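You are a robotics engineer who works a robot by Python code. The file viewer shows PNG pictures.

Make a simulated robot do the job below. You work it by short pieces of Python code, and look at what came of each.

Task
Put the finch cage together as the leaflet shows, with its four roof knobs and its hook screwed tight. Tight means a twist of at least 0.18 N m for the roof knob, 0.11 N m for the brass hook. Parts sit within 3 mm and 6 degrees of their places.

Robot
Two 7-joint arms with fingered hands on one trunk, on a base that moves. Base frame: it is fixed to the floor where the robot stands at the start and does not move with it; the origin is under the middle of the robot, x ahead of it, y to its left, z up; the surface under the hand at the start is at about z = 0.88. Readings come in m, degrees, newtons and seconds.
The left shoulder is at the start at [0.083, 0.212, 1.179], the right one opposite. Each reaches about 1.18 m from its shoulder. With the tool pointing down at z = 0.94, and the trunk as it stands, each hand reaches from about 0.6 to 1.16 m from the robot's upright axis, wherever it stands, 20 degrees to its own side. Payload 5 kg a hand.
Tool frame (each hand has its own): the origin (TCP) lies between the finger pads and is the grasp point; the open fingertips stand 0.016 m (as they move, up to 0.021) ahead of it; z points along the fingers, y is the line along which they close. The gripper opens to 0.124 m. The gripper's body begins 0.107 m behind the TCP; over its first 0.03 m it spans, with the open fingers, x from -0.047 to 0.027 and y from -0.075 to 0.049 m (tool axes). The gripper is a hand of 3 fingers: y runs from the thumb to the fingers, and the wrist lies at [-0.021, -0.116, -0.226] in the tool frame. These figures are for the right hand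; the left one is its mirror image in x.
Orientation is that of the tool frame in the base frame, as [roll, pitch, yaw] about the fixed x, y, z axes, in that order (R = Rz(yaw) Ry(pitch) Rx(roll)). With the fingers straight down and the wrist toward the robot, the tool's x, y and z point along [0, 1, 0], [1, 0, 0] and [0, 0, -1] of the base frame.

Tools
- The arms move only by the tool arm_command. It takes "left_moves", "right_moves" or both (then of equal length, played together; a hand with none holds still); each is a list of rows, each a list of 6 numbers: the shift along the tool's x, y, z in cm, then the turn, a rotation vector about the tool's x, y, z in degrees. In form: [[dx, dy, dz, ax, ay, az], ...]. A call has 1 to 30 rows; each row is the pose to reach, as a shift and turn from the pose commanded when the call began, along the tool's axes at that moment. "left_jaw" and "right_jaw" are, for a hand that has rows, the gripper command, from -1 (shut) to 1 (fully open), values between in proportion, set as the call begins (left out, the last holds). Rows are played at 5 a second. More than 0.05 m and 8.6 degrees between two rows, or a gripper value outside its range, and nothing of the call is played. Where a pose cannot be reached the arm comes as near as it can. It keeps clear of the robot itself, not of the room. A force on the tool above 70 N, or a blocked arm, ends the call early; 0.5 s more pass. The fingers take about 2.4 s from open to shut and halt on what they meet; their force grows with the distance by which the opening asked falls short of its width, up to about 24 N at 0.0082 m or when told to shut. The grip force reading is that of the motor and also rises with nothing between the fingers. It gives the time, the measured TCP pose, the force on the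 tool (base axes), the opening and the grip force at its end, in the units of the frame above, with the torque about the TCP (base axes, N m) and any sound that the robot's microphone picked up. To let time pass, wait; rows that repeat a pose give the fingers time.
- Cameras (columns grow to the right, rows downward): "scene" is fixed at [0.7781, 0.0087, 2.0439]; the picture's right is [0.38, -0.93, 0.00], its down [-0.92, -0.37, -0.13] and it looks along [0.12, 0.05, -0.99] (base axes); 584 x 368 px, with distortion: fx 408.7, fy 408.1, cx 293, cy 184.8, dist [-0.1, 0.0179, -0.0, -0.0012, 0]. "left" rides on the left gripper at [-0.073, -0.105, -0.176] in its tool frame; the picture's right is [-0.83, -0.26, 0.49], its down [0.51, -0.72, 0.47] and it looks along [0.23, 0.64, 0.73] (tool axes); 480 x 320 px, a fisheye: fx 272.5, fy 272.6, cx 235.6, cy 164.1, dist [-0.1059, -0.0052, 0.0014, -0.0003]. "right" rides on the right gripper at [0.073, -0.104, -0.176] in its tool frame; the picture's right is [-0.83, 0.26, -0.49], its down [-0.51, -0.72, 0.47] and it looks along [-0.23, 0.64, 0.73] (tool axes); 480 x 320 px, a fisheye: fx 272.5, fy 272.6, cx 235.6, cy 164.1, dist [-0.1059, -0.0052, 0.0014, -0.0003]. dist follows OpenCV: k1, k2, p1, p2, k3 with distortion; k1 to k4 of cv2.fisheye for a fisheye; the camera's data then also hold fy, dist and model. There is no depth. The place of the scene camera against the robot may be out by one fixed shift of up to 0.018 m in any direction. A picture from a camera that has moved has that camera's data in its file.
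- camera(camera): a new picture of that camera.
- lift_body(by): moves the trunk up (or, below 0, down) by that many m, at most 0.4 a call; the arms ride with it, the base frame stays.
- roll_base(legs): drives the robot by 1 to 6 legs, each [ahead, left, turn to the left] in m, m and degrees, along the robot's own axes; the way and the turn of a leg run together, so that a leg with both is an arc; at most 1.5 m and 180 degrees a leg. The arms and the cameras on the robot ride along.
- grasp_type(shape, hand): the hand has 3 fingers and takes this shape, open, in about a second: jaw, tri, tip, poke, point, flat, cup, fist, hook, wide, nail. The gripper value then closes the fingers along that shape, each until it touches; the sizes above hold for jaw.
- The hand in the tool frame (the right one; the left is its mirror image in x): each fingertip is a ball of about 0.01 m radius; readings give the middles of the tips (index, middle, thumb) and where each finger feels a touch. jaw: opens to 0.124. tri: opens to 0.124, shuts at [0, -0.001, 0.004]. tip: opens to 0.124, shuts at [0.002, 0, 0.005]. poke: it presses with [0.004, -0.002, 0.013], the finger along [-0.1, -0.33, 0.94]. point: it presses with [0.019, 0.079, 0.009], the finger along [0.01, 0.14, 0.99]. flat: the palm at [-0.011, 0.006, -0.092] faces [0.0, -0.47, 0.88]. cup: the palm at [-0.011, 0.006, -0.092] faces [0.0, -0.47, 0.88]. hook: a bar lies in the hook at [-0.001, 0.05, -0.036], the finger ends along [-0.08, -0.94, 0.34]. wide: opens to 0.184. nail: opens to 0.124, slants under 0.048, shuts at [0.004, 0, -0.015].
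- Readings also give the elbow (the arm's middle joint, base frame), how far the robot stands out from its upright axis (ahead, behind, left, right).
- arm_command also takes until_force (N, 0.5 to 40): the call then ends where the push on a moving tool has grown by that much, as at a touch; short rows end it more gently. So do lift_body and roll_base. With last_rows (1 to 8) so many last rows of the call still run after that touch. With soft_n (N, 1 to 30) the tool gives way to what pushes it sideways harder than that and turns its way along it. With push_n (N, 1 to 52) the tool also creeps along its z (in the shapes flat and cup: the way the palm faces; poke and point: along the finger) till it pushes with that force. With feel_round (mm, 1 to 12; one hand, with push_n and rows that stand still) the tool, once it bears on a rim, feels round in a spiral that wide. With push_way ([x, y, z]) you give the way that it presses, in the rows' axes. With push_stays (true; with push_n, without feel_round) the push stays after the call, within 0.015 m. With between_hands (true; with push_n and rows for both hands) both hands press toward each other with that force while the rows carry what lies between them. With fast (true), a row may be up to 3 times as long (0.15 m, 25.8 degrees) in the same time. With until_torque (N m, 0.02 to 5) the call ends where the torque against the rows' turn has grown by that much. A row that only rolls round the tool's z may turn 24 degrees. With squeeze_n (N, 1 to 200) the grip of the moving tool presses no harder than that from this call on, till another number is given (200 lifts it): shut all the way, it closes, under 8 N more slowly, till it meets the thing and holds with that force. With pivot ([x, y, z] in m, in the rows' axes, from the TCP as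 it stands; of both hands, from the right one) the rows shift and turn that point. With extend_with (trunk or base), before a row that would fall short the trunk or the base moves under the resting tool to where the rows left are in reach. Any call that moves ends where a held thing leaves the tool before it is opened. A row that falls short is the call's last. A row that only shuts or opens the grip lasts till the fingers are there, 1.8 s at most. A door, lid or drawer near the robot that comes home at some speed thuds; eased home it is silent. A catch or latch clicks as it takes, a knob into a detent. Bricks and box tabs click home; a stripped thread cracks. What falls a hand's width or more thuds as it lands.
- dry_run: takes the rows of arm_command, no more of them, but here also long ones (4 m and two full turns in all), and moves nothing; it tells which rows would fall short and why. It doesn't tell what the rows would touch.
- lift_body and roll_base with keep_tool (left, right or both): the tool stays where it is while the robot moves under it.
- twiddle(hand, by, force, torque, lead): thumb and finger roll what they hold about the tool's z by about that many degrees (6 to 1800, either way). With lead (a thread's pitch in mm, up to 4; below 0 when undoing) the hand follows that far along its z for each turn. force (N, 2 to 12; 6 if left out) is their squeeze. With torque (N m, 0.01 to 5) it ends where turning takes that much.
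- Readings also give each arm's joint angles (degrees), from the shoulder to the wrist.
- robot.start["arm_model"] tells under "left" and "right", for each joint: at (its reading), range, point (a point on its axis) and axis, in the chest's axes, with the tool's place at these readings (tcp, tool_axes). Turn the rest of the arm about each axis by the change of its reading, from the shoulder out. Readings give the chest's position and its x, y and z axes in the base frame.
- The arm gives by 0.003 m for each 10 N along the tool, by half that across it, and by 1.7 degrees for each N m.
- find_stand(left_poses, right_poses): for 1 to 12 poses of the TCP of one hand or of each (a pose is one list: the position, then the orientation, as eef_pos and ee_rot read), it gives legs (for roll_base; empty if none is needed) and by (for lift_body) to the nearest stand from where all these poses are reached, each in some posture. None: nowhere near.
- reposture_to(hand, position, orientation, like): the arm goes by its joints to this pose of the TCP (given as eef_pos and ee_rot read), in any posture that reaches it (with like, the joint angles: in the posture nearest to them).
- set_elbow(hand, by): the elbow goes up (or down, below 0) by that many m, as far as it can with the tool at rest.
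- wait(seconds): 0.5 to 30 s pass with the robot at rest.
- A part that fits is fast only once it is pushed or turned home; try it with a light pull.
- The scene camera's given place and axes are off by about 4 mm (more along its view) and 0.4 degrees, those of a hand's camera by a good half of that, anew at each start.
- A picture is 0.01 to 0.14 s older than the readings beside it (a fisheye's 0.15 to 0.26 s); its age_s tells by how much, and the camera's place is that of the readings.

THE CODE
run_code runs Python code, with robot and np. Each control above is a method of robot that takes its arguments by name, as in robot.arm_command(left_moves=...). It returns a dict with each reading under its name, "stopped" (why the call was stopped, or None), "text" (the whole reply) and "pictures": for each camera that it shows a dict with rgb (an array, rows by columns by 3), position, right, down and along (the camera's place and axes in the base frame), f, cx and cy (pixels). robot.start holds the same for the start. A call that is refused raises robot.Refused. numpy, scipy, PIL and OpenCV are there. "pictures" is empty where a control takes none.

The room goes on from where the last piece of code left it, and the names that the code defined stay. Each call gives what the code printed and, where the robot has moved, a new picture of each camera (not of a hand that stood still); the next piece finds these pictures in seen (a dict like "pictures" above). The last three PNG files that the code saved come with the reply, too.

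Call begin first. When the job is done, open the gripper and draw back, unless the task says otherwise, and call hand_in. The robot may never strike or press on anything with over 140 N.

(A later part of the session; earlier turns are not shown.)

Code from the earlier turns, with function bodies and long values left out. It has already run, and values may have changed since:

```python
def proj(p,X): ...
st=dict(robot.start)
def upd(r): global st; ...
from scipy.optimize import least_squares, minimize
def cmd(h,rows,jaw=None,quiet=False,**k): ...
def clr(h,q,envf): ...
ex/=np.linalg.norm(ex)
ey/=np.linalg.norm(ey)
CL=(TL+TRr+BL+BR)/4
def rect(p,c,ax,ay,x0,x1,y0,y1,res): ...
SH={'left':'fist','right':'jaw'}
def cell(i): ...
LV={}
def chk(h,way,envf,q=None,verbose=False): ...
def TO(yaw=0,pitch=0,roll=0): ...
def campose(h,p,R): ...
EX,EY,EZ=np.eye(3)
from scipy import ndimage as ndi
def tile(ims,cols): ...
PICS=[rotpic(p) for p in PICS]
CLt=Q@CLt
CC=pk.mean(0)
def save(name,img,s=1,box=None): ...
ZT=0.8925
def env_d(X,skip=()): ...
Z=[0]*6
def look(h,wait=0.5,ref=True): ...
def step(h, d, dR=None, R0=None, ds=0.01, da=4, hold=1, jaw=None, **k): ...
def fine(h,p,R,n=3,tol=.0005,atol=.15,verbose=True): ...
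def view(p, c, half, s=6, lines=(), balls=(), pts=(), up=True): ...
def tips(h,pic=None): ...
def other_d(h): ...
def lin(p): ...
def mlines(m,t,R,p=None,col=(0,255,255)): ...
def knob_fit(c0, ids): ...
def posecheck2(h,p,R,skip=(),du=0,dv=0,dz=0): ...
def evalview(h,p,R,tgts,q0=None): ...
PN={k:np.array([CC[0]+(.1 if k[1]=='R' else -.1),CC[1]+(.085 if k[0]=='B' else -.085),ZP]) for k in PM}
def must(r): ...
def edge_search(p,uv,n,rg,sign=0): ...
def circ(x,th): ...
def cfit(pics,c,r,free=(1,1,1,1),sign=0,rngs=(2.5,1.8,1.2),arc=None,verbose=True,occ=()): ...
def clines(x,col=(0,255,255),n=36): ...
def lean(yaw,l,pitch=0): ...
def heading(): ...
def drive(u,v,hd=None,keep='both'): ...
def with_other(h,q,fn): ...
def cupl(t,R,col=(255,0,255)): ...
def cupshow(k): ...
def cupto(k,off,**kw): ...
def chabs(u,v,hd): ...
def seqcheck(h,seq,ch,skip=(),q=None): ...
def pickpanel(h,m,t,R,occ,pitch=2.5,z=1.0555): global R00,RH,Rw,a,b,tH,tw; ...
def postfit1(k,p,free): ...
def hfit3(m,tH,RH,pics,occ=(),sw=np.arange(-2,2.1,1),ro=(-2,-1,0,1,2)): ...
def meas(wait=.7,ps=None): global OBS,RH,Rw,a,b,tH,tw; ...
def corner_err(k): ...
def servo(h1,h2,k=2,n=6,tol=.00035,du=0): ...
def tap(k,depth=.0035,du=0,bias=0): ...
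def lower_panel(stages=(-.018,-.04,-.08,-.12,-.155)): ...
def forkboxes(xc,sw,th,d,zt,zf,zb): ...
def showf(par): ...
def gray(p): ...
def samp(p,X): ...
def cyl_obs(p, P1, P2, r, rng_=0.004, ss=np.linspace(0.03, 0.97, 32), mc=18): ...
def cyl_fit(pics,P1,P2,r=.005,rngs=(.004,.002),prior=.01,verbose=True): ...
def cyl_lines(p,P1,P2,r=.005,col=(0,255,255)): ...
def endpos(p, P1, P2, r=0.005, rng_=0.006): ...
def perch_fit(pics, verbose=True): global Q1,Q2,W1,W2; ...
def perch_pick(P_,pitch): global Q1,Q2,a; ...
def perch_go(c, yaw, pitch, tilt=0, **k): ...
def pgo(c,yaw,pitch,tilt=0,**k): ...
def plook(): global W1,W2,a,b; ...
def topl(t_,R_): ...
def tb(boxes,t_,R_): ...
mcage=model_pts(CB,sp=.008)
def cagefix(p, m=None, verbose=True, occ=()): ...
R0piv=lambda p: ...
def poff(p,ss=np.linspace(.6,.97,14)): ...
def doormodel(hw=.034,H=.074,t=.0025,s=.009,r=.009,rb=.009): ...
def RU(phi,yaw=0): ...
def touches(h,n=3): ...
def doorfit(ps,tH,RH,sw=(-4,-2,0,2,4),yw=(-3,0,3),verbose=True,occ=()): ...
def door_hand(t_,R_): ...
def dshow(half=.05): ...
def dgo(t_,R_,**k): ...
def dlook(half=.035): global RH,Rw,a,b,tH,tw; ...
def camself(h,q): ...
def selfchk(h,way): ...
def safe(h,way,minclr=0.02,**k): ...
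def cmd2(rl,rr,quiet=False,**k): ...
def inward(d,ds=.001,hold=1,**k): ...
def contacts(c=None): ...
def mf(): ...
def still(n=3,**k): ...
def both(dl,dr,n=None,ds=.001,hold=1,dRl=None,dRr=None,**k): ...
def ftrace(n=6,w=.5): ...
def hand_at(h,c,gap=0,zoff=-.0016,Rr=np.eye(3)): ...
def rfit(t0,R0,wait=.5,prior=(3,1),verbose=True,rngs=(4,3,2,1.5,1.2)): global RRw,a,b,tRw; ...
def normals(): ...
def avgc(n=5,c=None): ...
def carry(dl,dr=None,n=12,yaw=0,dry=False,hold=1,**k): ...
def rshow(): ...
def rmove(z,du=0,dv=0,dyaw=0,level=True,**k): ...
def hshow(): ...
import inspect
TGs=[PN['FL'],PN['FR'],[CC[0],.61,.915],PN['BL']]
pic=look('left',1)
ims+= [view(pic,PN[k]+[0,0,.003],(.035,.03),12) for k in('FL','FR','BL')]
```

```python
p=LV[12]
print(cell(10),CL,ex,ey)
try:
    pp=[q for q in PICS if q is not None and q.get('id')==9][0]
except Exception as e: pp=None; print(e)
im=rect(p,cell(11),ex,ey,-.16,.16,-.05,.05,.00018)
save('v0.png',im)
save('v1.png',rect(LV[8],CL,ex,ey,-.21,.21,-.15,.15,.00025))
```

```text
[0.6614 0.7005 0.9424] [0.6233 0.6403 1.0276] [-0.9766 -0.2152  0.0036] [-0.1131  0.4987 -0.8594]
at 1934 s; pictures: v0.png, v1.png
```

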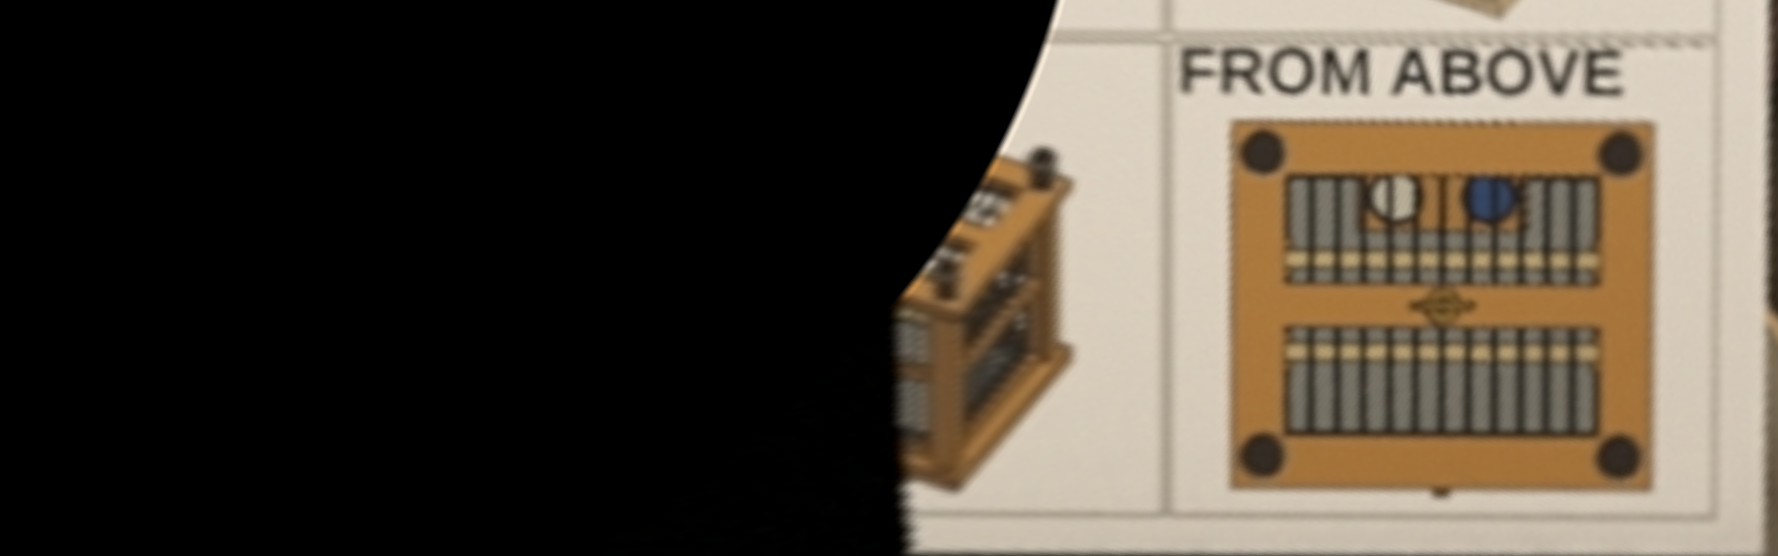

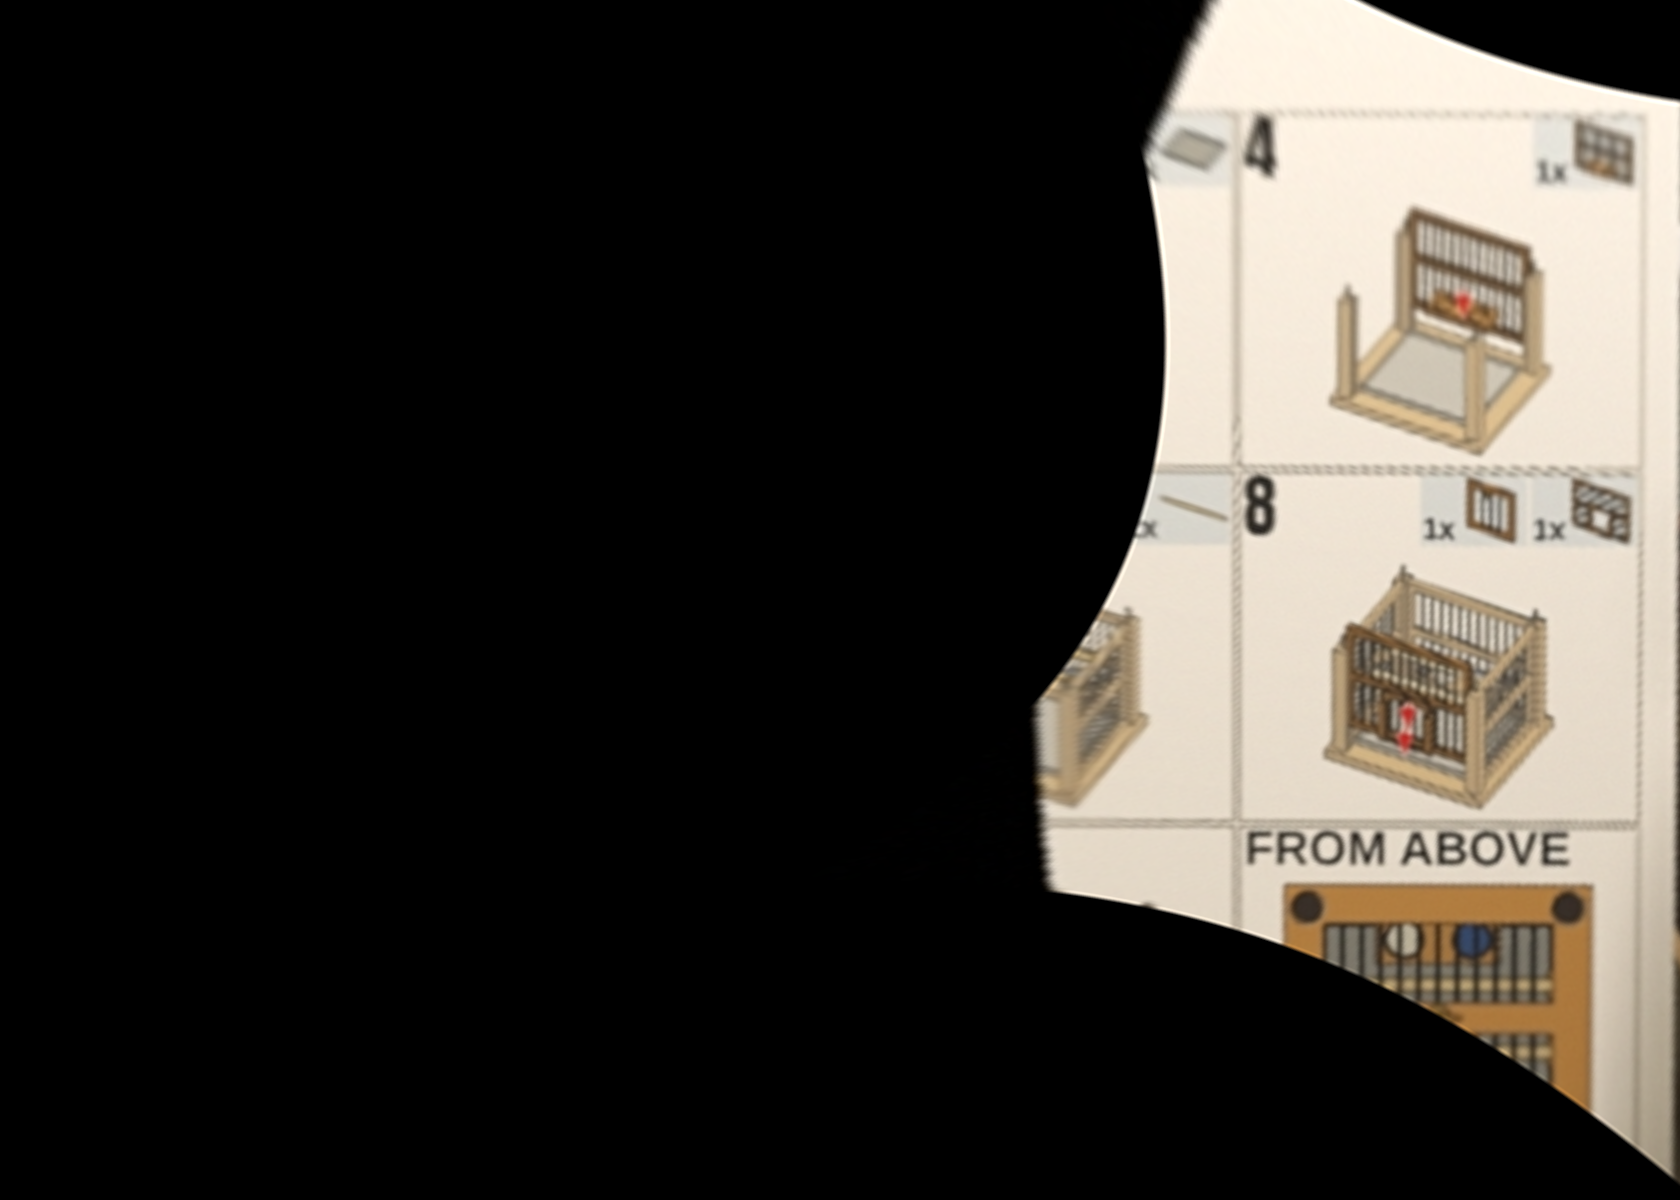

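```python
ims=[]
for q in PICS[:16]:
    if q['cam']=='scene': continue
    uv=proj(q,cell(10)); w=cell(10)-q['position']
    print(q['id'],q['cam'],uv.round(),np.linalg.norm(w).round(3), q['position'].round(3))
print(LV[12]['position'],PICS[9]['position'],CLt)
for k in (5,6,7):
    ims.append(rect(LV[k],cell(10),ex,ey,-.16,.16,-.05,.05,.00022))
save('v0.png',np.vstack(ims))
```

```text
0 left [506.  77.] 0.86 [-0.055  0.554  1.395]
1 left [483.  43.] 0.844 [-0.079  0.676  1.347]
2 left [530. 129.] 0.746 [0.04  0.807 1.341]
3 left [438.  32.] 0.739 [0.037 0.732 1.336]
4 left [342.  46.] 0.755 [0.023 0.617 1.336]
5 left [425.  17.] 0.729 [0.084 0.549 1.36 ]
6 left [532. 131.] 0.692 [0.126 0.482 1.323]
7 left [469.   2.] 0.831 [-0.094  0.505  1.226]
8 right [282. 260.] 0.464 [0.417 0.521 1.293]
9 right [222. 330.] 0.444 [0.463 0.735 1.338]
10 right [147. 361.] 0.446 [0.495 0.83  1.335]
11 right [294. 378.] 0.554 [0.276 0.773 1.334]
12 right [284. 425.] 0.633 [0.167 0.774 1.332]
13 right [239. 452.] 0.632 [0.177 0.64  1.344]
14 right [351. 331.] 0.683 [0.133 0.576 1.357]
15 right [360. 249.] 0.787 [-0.001  0.532  1.332]
[0.4462 0.8041 1.0385] [0.4634 0.735  1.338 ] [-0.3713  0.8128  1.0276]
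at 1934 s; pictures: v0.png
```

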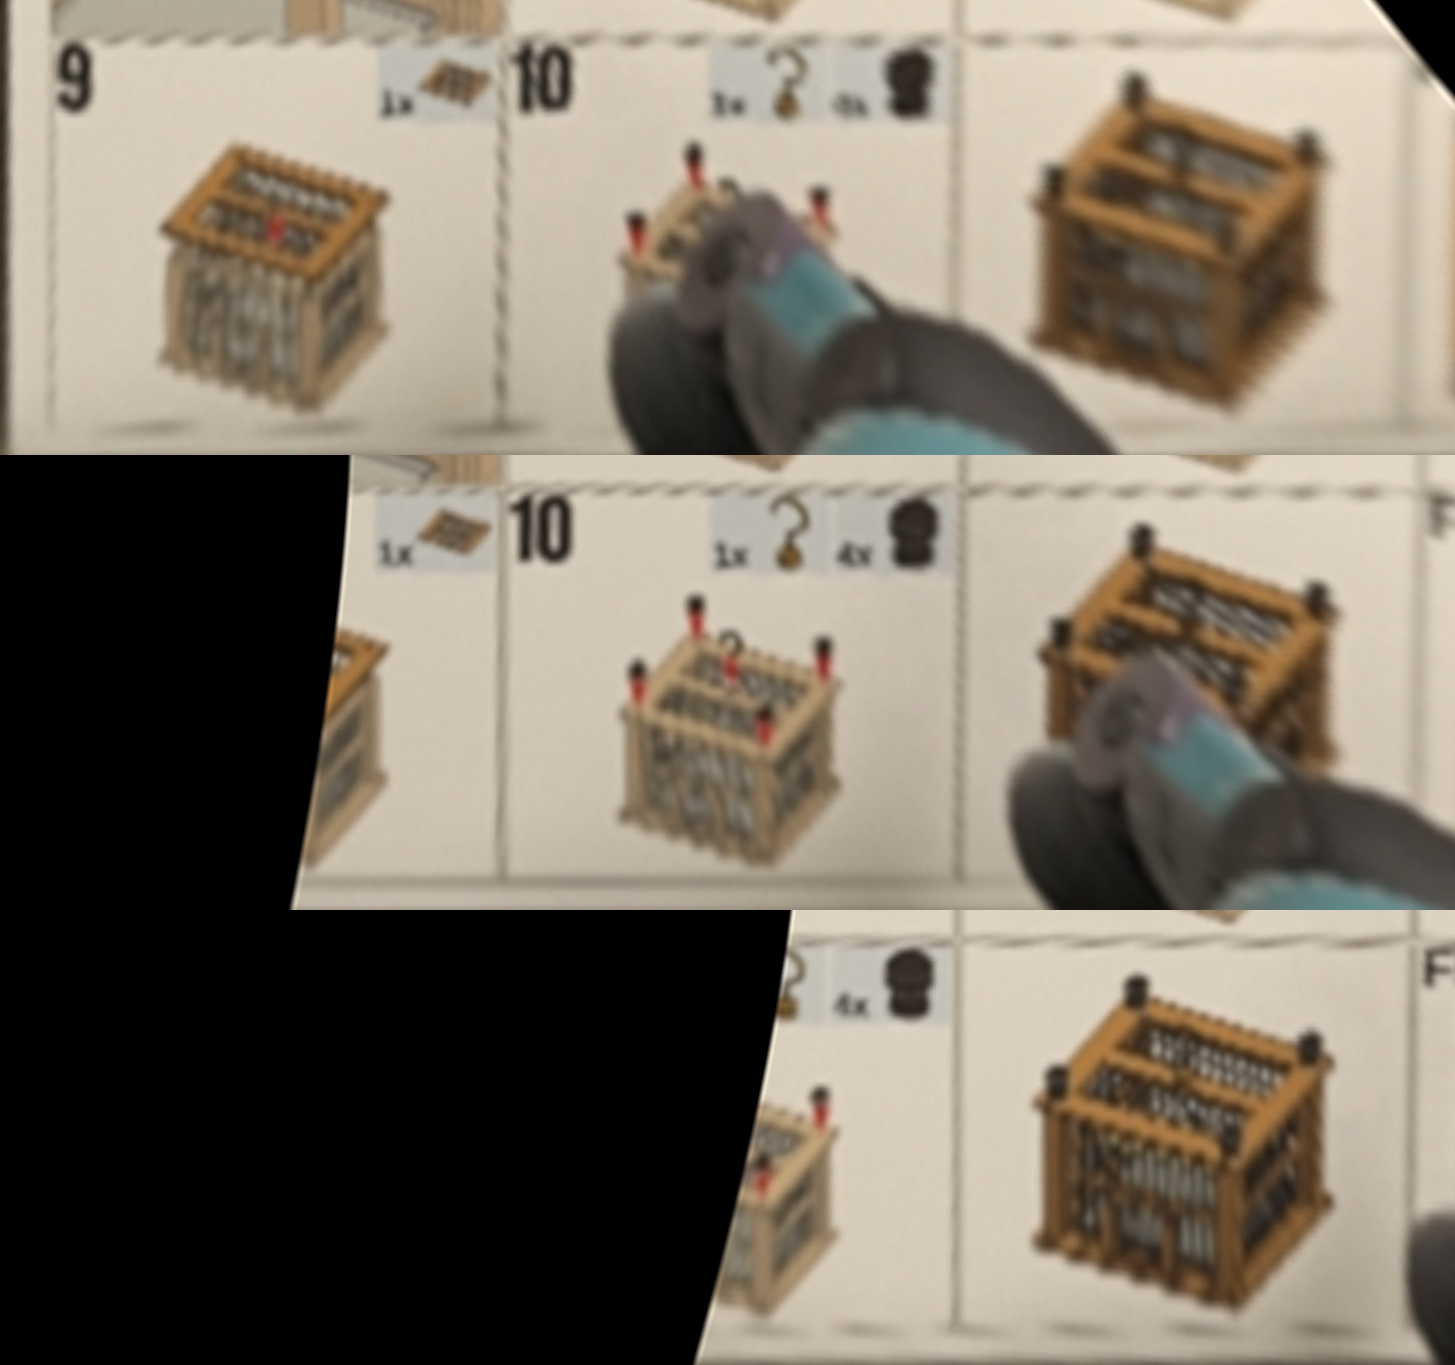

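```python
r=upd(robot.grasp_type(shape='tip',hand='right')); SH['right']='tip'; print(st['right_fingertips'],st['right_gripper_width'])
KP_={'k1':np.array([.2219,.7459,.9155]),'k2':np.array([.301,.7336,.9155]),'k3':np.array([.3581,.9267,.9155]),'k4':np.array([.2494,1.0271,.9155])}
cmd('right',[Z]*4,jaw=-.1); print(st['right_fingertips'],st['right_gripper_width'])
for p_,R_ in [((.37,.72,.97),TO(0,0)),((.37,.74,.945),TO(0,25)),((.36,.76,.935),TO(0,35)),((.36,.80,.94),TO(10,20)),((.34,.76,1.0),TO(0,0))]:
    evalview('right',p_,R_,list(KP_.values()))
```

```text
[[0.0016, 0.0677, 0.0037], [-0.0121, -0.0047, -0.0546], [0.0004, -0.0704, 0.0027]] 0.119
t=1937.0 stop=None r p=[0.3198 0.7015 1.1697] ypr=[ 0.18 -0.    0.2 ] F=[0.6 0.2 0.1] T=[ 0.04  0.04 -0.02] w=0.0552 g=0.0 left_mean force: [0.02, 0.02, 0.06] | right_mean force: [0.03, 0.11, 0.06]
[[-0.0002, 0.0369, 0.0055], [-0.0133, -0.0039, -0.0567], [-0.0004, -0.0391, 0.0036]] 0.0552
right [0.37 0.72 0.97] [-0.  0.  0.] [  98.   34. -110.   96.   48.  -56.   79.] e0 clr 0.058@0 px[ 94. 139.] az119 el56 d0.273 px[154. 190.] az88 el62 d0.257 px[250. 104.] az79 el36 d0.392 px[210.  39.] az96 el29 d0.474
right [0.37  0.74  0.945] [-0. 25.  0.] [  89.   36. -111.  101.    6.  -60.  104.] e0 clr 0.021@2 px[ 76. 149.] az113 el37 d0.237 px[146. 206.] az88 el41 d0.216 px[223. 146.] az80 el21 d0.388 px[176.  91.] az96 el17 d0.480
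right [0.36  0.76  0.935] [-0. 35.  0.] [  85.   34. -111.   97.   -9.  -63.  111.] e0 clr 0.006@2 px[ 75. 155.] az111 el29 d0.209 px[157. 218.] az85 el32 d0.189 px[221. 167.] az78 el16 d0.374 px[167. 115.] az95 el13 d0.466
right [0.36 0.8  0.94] [10. 20.  0.] [  89.   34. -107.   88.   16.  -41.   88.] e0 clr 0.019@2 px[ 60. 166.] az129 el46 d0.211 px[127. 244.] az98 el56 d0.183 px[249. 169.]M az82 el27 d0.335 px[204. 100.] az99 el21 d0.429
right [0.34 0.76 1.  ] [-0.  0.  0.] [  99.   29. -108.   89.   53.  -56.   75.] e0 clr 0.063@2 px[ 96. 197.] az116 el68 d0.277 px[157. 247.] az66 el71 d0.272 px[250. 144.] az71 el42 d0.386 px[209.  70.] az93 el35 d0.454
at 1937 s; pictures: scene, right
```

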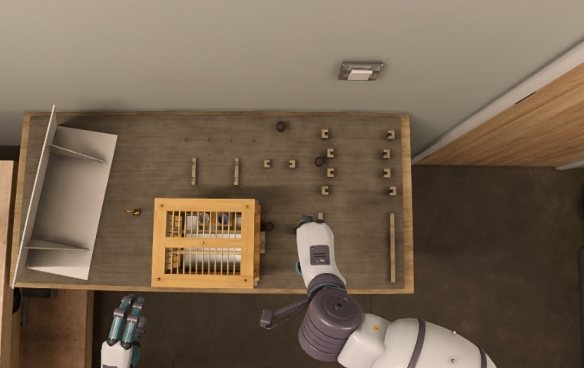

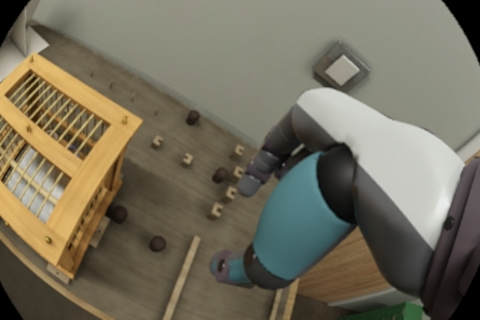

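```python
vs=[]
for p_,R_ in [((.34,.76,1.0),TO(0,0)),((.38,.80,.96),TO(35,10)),((.36,.76,.952),TO(0,35)),((.33,.76,.965),TO(-10,10))]:
    must(safe('right',[(p_,R_)],minclr=.015,quiet=True)); vs.append(look('right',.6))
ids=[p['id'] for p in vs]; print(ids,[p['nlm'] for p in vs], PICS[ids[0]]['id'])
for k in ('k1','k2','k3','k4'): print(k,knob_fit(KP_[k],ids))
ims=[view(p,KP_[k]-[0,0,.005],.028,10*np.linalg.norm(p['position']-KP_[k])/.25,balls=[(KP_[k],.013)],pts=[[*KP_[k][:2],ZT]]) for k in('k2','k1') for p in vs]
save('v0.png',tile(ims,4))
```

```text
[793, 794, 795, 796] [1, 2, 1, 1] 793
k1 (array([0.2218, 0.7466, 0.9144]), np.float64(0.013098826432147714), 56, np.float64(0.17))
k2 (array([0.3013, 0.7337, 0.9145]), np.float64(0.013295402927453246), 76, np.float64(0.22))
k3 (array([0.3594, 0.9296, 0.9141]), np.float64(0.013203785782036513), 42, np.float64(0.25))
k4 (array([0.2493, 1.0265, 0.9156]), np.float64(0.012655423358588845), 76, np.float64(0.37))
at 1946 s; pictures: scene, right, v0.png
```

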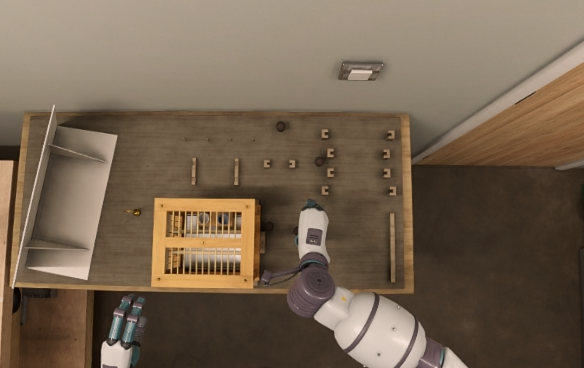

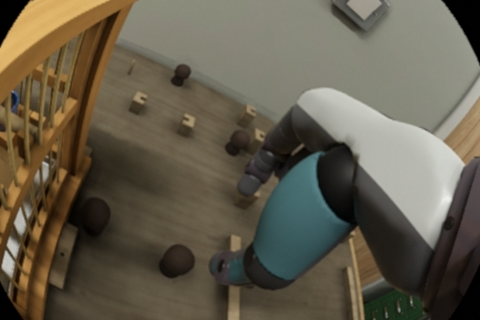

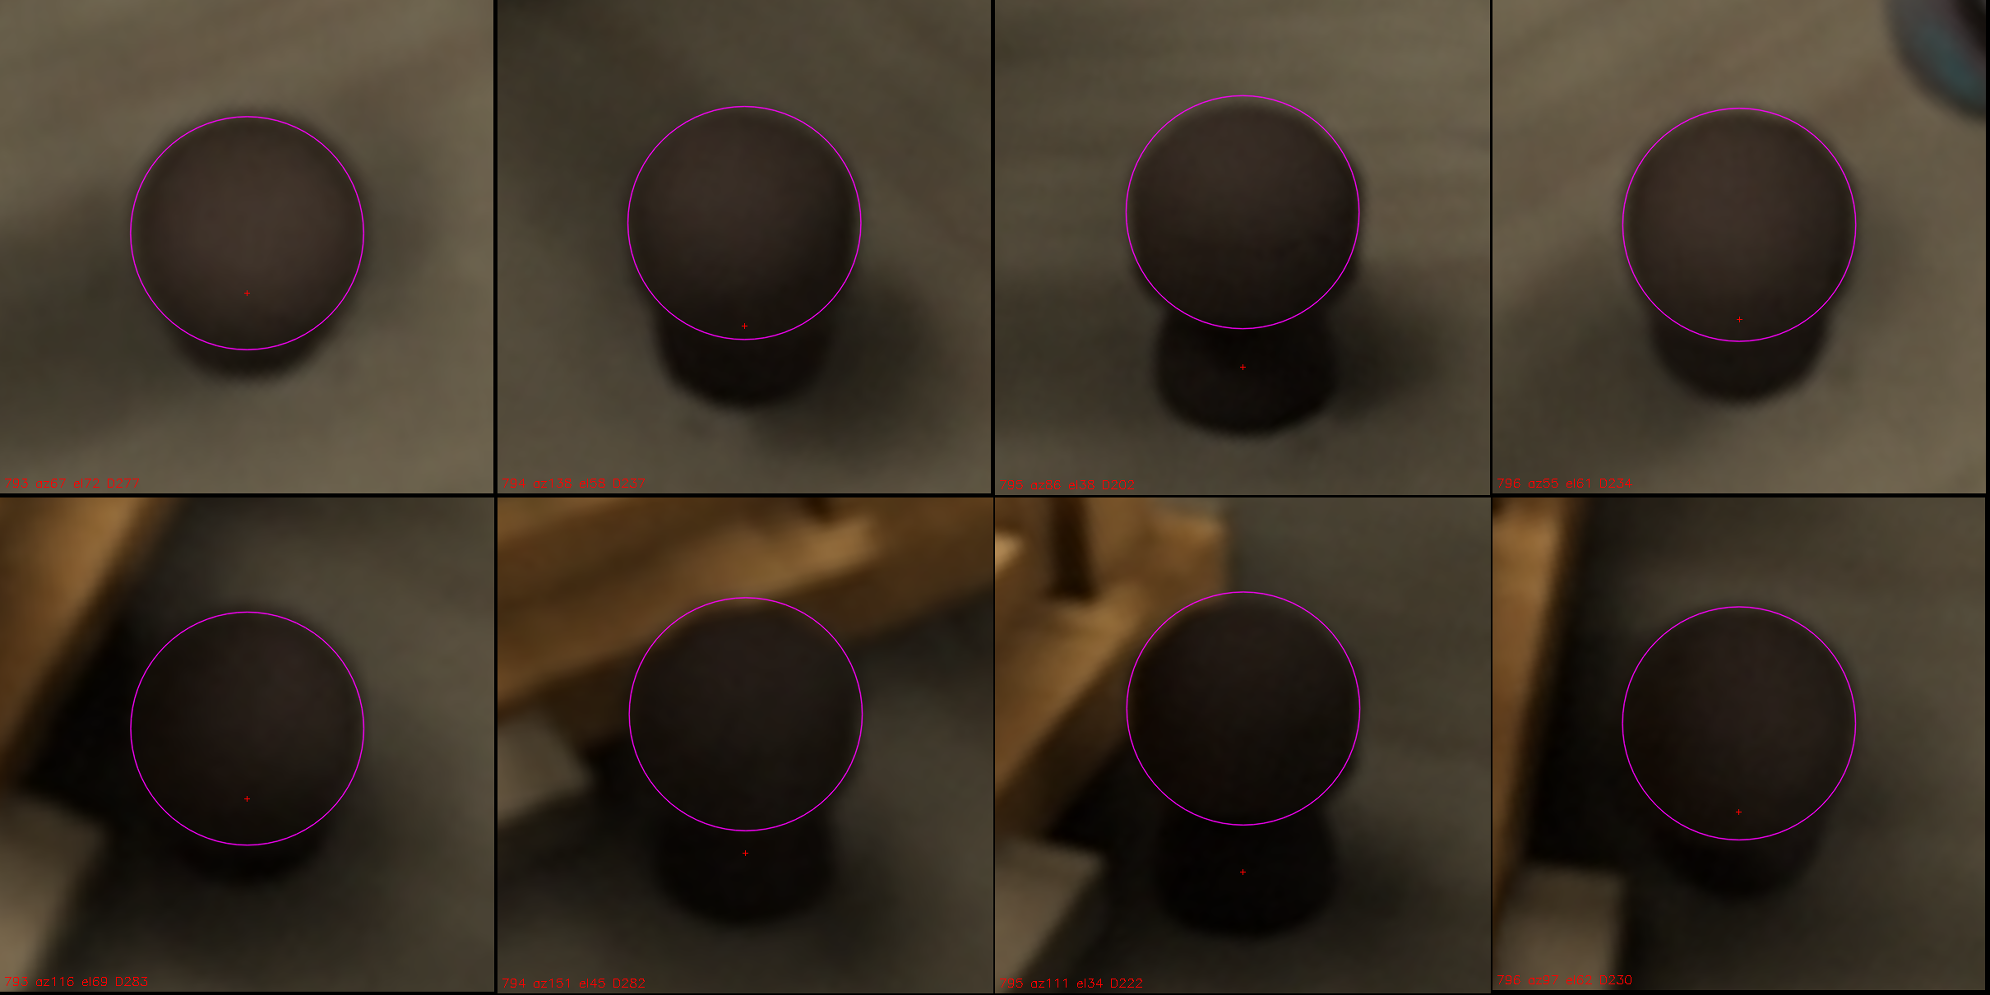

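```python
for k,c in(('k1',[.2218,.7466,.9144]),('k2',[.3013,.7337,.9144]),('k3',[.3592,.929,.9144]),('k4',[.2493,1.0268,.9144])): KP_[k]=np.array(c)
r=upd(robot.grasp_type(shape='tip',hand='left')); SH['left']='tip'; cmd('left',[Z]*5,jaw=-.7)
TGs=[PN['FL']+[0,0,.02],PN['FR']+[0,0,.02],PN['BL']+[0,0,.02],[CC[0],CC[1],1.09]]
for p_,R_ in [((-.11,.66,1.06),TO(0,50)),((-.11,.68,1.06),TO(-10,50)),((-.10,.66,1.07),TO(-20,52)),((-.10,.64,1.07),TO(-10,55)),((-.10,.62,1.07),TO(-10,55)),((-.09,.66,1.07),TO(-30,52))]:
    evalview('left',p_,R_,TGs); print('   cam',campose('left',np.array(p_),R_)['position'].round(3))
posecheck2('right',PN['FL']+[0,0,.045],TO(0,0)); posecheck2('right',PN['FL']+[0,0,.045],TO(40,0)); posecheck2('right',PN['FL']+[0,0,.045],TO(70,0))
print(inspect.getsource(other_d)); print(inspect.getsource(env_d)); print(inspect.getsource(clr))
```

```text
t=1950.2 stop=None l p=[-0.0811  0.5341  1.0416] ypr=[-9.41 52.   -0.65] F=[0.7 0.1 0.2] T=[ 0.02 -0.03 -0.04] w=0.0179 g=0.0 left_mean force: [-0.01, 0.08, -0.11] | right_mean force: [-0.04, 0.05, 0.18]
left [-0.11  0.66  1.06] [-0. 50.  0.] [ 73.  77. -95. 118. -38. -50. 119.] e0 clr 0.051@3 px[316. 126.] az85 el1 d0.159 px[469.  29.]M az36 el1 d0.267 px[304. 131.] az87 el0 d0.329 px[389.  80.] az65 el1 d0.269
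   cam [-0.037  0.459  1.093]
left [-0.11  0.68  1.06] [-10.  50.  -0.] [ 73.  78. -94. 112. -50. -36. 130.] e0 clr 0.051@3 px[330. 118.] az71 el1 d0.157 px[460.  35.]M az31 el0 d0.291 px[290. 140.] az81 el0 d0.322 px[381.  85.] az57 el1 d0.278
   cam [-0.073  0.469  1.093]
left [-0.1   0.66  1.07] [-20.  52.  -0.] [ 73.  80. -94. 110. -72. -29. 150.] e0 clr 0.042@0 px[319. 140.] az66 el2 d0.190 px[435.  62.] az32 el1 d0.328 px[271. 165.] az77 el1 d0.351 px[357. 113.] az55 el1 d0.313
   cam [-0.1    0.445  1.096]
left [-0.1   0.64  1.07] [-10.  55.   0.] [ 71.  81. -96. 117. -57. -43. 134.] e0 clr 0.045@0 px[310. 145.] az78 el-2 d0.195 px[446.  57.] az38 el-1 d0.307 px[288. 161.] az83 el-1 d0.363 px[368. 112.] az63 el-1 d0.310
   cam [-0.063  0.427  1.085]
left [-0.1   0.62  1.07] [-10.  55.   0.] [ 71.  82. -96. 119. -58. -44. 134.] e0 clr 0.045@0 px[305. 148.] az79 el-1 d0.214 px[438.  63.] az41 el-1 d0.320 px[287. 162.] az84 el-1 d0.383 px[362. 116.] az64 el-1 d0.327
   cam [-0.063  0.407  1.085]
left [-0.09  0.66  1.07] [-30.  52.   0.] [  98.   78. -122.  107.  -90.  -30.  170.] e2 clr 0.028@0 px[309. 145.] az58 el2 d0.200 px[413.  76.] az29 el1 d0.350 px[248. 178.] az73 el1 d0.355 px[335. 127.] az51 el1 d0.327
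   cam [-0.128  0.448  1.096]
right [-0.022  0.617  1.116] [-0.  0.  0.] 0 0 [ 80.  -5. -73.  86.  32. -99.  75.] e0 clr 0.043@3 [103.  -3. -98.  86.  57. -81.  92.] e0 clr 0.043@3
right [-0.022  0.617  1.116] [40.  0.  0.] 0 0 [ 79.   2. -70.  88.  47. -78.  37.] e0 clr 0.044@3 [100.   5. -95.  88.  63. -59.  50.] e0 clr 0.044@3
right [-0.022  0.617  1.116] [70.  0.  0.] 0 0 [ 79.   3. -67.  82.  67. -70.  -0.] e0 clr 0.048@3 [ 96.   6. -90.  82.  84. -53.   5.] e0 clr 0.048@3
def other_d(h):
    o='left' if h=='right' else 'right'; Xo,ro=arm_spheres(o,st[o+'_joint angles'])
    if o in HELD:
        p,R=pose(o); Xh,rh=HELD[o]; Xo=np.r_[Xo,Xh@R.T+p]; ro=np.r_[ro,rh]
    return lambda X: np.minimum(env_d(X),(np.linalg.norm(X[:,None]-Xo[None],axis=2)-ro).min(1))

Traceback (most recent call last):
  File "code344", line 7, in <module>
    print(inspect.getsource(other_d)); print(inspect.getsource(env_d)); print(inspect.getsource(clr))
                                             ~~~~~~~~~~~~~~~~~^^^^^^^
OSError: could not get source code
at 1950 s; pictures: scene, left
```

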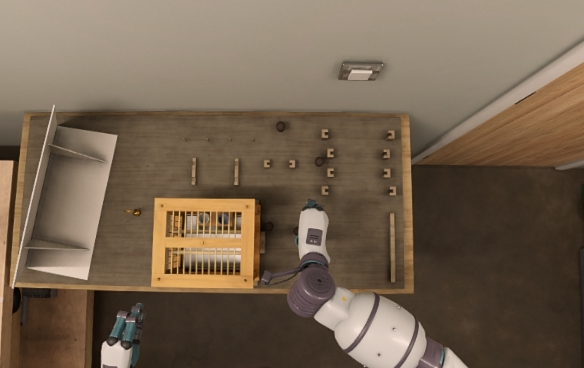

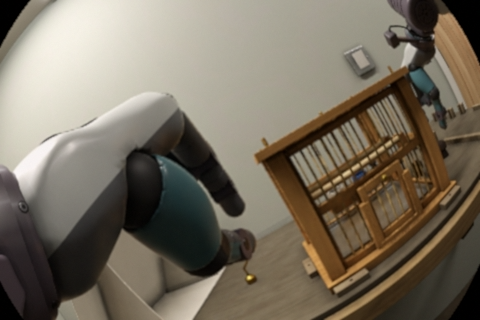

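```python
must(safe('left',[((-.11,.56,1.06),TO(-5,50)),((-.115,.66,1.06),TO(-3,50))],minclr=.02))
pL=look('left',.6)
k='k2'; RK=TO(75,0)
must(safe('right',[((.32,.745,1.0),TO(10,0)),(KP_[k]+[0,0,.07],RK)],minclr=.015,jaw=-.2))
must(safe('right',[(KP_[k]+[0,0,.04],RK)],minclr=.012))
pic=look('right',.6); print(st['right_fingertips'],st['right_gripper_width'],pic['nlm'])
save('v0.png',tile([view(pic,KP_[k]+[0,0,.015],.05,6,balls=[(KP_[k],.013)]+tips('right',pic)),view(pL,PN['FL']+[0,0,.02],.03,6,pts=[PN['FL']+[0,0,.0218],PN['FL']+[0,0,.01]])],2))
```

```text
t=1952.5 stop=None l p=[-0.1152  0.6608  1.0584] ypr=[-3.18 50.    0.47] F=[-0.4 -0.3 -0.3] T=[-0.05 -0.01 -0.03] w=0.018 g=0.1 
   clr plan (np.float64(0.053), 3) now (np.float64(0.053), 3) q [77.4, 78.1, -100.3, 116.4, -41.5, -46.3, 123.0]
t=1956.5 stop=None r p=[0.3006 0.7338 0.9851] ypr=[74.98 -0.1   0.  ] F=[-0.2  0.2 -0.6] T=[0.01 0.02 0.01] w=0.05 g=0.1 
   clr plan (np.float64(0.027), 2) now (np.float64(0.042), 5) q [77.7, 27.6, -73.9, 73.4, 93.0, -60.1, -39.7]
t=1957.3 stop=None r p=[0.3009 0.7338 0.9534] ypr=[74.88 -0.2   0.  ] F=[ 0.3 -1.5  0.2] T=[ 0.   -0.02 -0.02] w=0.05 g=0.1 
   clr plan (np.float64(0.019), 0) now (np.float64(0.02), 0) q [76.2, 27.1, -74.8, 71.9, 93.0, -58.2, -41.4]
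[[0.0002, 0.0339, 0.0044], [-0.0133, -0.0039, -0.0567], [0.0, -0.0352, 0.0042]] 0.05 2
at 1958 s; pictures: scene, right, left, v0.png
```

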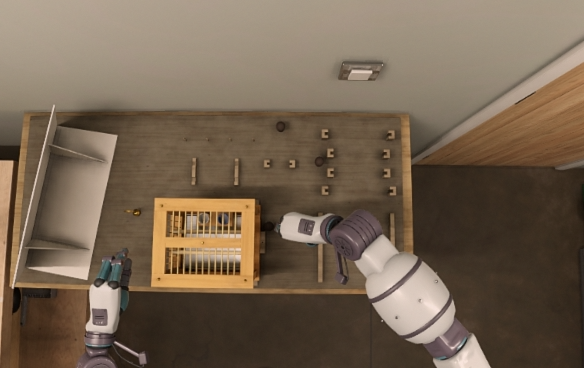

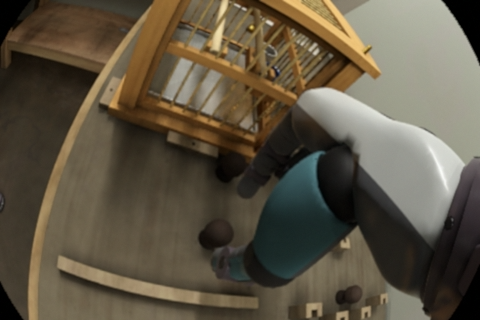

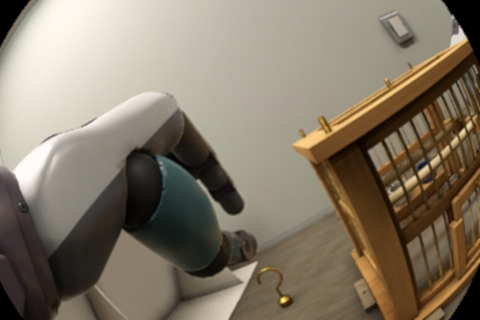

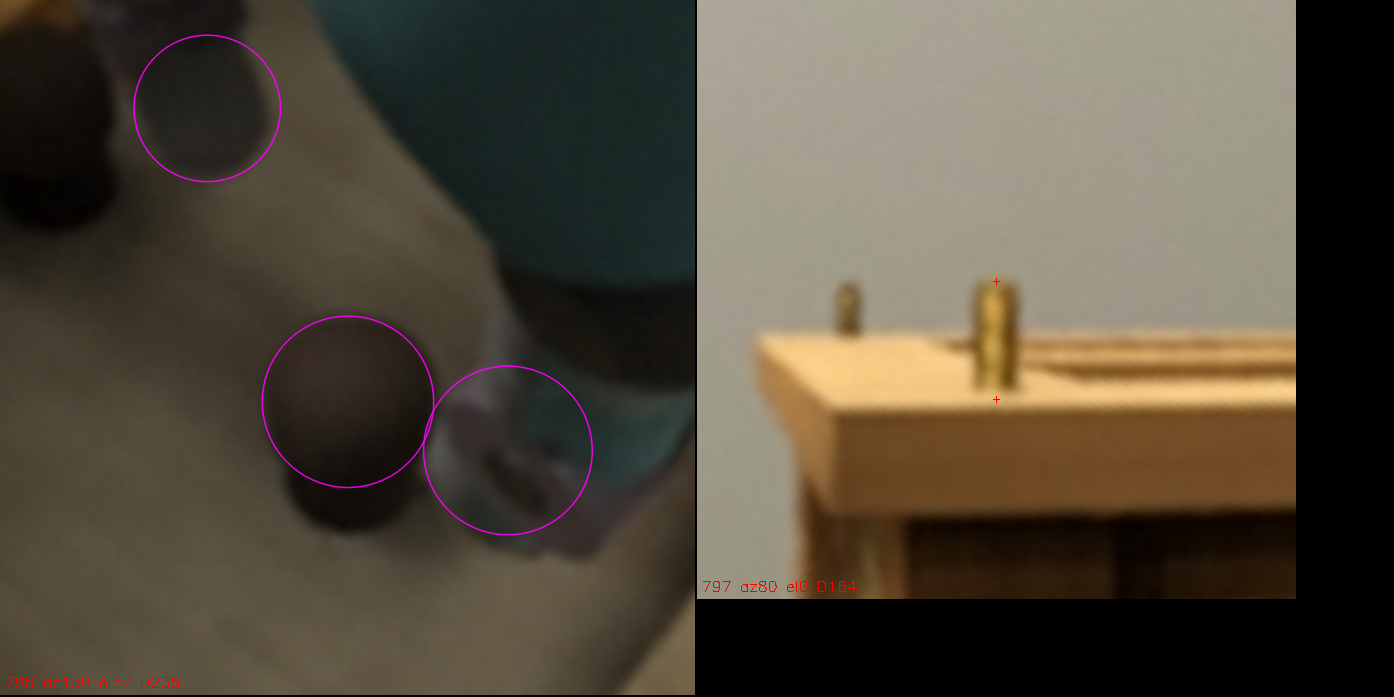

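```python
def ballfit(pics,c0,r0=.013,fixr=True,fixz=False,arc=(-30,210),rg=.003,skipf=None,prior=None):
    c=np.array(c0,float); r=r0
    for it in range(4):
        E_=[]
        for p in pics:
            d=c-p['position']; D=np.linalg.norm(d); d/=D; a_=np.cross(d,EZ); a_/=np.linalg.norm(a_); b_=np.cross(a_,d); G_=lin(p).mean(2)
            for th in np.radians(np.arange(arc[0],arc[1]+1,8)):
                w=np.cos(th)*a_+np.sin(th)*b_; rs=r+np.linspace(-rg,rg,41)*(1 if it<2 else .55); g=proj(p,c+rs[:,None]*w)
                if skipf is not None and skipf(p,c+r*w): continue
                I=ndi.map_coordinates(G_,[g[:,1],g[:,0]],order=3,mode='nearest'); G=I[4:]-I[:-4]; j=G.argmax()
                if 0<j<len(G)-1 and G[j]>1.2: X=c+rs[j+2]*w-p['position']; E_.append((p['position'],X/np.linalg.norm(X)))
        O=np.array([e[0] for e in E_]); Dn=np.array([e[1] for e in E_]); pr=np.array(prior if prior is not None else [.01,.01,.00001 if fixz else .01])
        s=least_squares(lambda x:np.r_[(np.linalg.norm(np.cross(x[:3]-O,Dn),axis=1)-x[3])*1000,(x[:3]-c0)/pr*.3,(x[3]-r0)*(1e5 if fixr else 10)],np.r_[c,r],loss='cauchy',f_scale=.3,x_scale=.001); c,r=s.x[:3],s.x[3]
        if fixz: c[2]=c0[2]
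    return c,r,len(E_),np.median(np.abs(s.fun[:len(E_)])).round(2)
print(ballfit([pic],KP_[k],r0=.0132,prior=[.003,.003,.0001]))
GT=np.array([0,-.0007,.0045])   # pinch centre in the tool frame
pg=KP_[k]-RK@GT
r=step('right',pg-pic['p'],RK@pic['R'].T,pic['R'],ds=.008,until_force=4,jaw=-.35)
pic=fine('right',pg,RK); print(st['right_fingertips'],st['right_gripper_width'],pic['nlm'])
c,_,n_,m_=ballfit([pic],KP_[k],r0=.0132,prior=[.003,.003,.0001]); print(c,n_,m_,(pic['R'].T@(c-pic['p'])*1000).round(1))
save('v0.png',tile([view(pic,KP_[k],.05,7,balls=[(c,.013)]+tips('right',pic)),view(pic,KP_[k],.05,7)],2))
```

```text
(array([0.3014, 0.7342, 0.9144]), np.float64(0.013200027995643095), 30, np.float64(0.18))
t=1959.8 stop=None r p=[0.3006 0.7341 0.9204] ypr=[74.98 -0.2   0.  ] F=[-0.4  0.1 -0.8] T=[-0.01  0.01  0.02] w=0.0404 g=0.0 
fine right pic802 it3 err [ 0.02  0.15 -0.03] [-0.07 -0.05  0.14] lm 2
[[0.0013, 0.0308, 0.0051], [-0.013, -0.0049, -0.0564], [0.0005, -0.031, 0.0026]] 0.0404 2
[0.3015 0.7337 0.9144] 24 0.16 [-0.2 -0.9  4.5]
at 1964 s; pictures: scene, right, v0.png
```

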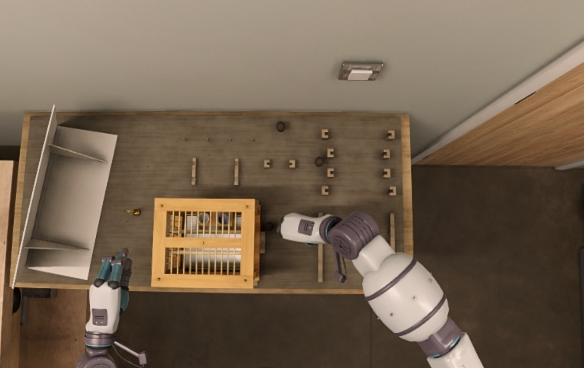

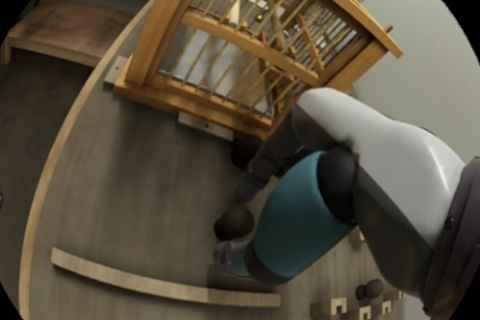

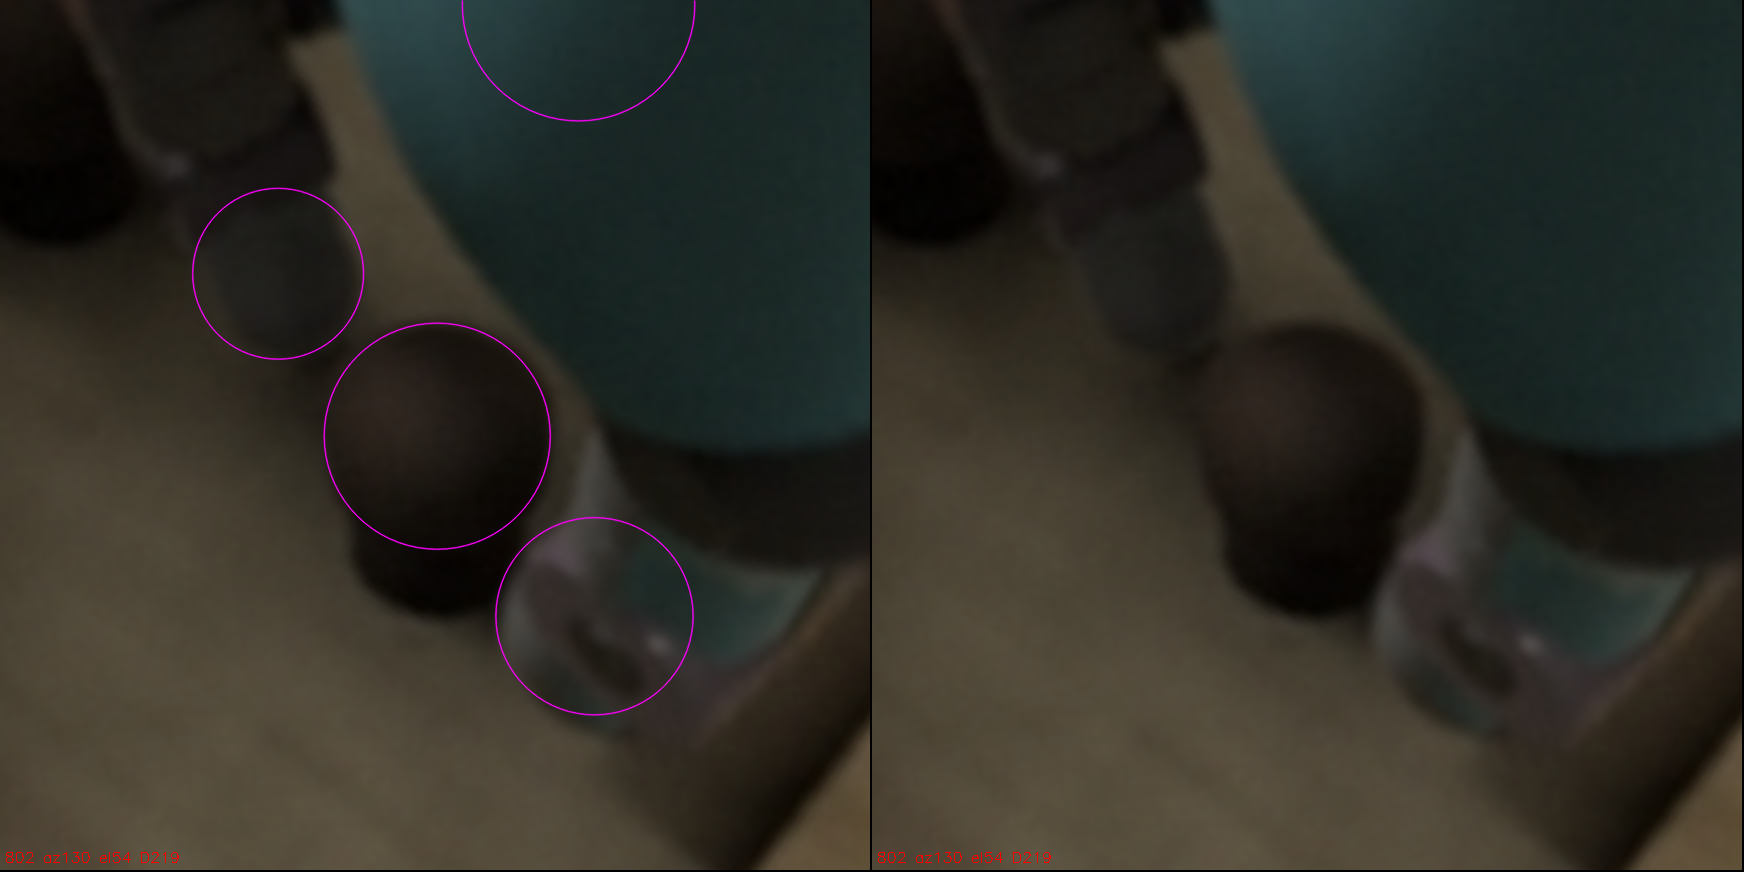

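```python
cmd('right',[Z]*3,jaw=-.5); print(st['right_fingertips'],st['right_gripper_width'])
cmd('right',[Z]*3,jaw=-1,squeeze_n=5); print(st['right_fingertips'],st['right_gripper_width'])
print(touches('right',4))
pic=look('right',.5)
c,_,n_,m_=ballfit([pic],KP_[k],r0=.0132,prior=[.003,.003,.0001]); print(c,n_,m_,(pic['R'].T@(c-pic['p'])*1000).round(1))
save('v0.png',tile([view(pic,KP_[k],.05,7,balls=[(c,.013)]+tips('right',pic)),view(pic,KP_[k],.05,7)],2))
```

```text
t=1965.1 stop=None r p=[0.3015 0.7336 0.9189] ypr=[74.88  0.   -0.1 ] F=[ 0.7 -0.7  1.1] T=[ 0.    0.   -0.02] w=0.0281 g=0.1 left_mean force: [0.18, 0.15, -0.22] | right_mean force: [-0.09, -0.02, 0.0]
[[0.0024, 0.025, 0.0053], [-0.0129, -0.0039, -0.0564], [-0.0006, -0.0261, 0.0043]] 0.0281
t=1966.5 stop=None r p=[0.3015 0.7336 0.9189] ypr=[74.88  0.   -0.1 ] F=[ 0.6 -0.2 -0.2] T=[-0.01 -0.01 -0.01] w=0.0196 g=5.0 left_mean force: [-0.06, -0.07, -0.03] | right_mean force: [0.11, 0.09, 0.1] | right_touch: [[0.0016, 0.0123, 0.0048], -, [0.0001, -0.0129, 0.0044]]
[[0.0022, 0.0196, 0.0053], [-0.0116, -0.0053, -0.0659], [-0.0004, -0.0205, 0.0047]] 0.0196
([[0.0022, 0.0126, 0.005], None, [0.0006, -0.0126, 0.0044]], array([[  2.2,  19.6,   5.3],
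       [-11.8,  -4.8, -68.6],
       [ -0.4, -20.5,   4.7]]))
[0.3016 0.7336 0.9144] 15 0.14 [-0.1 -1.   4.5]
at 1968 s; pictures: scene, right, v0.png
```

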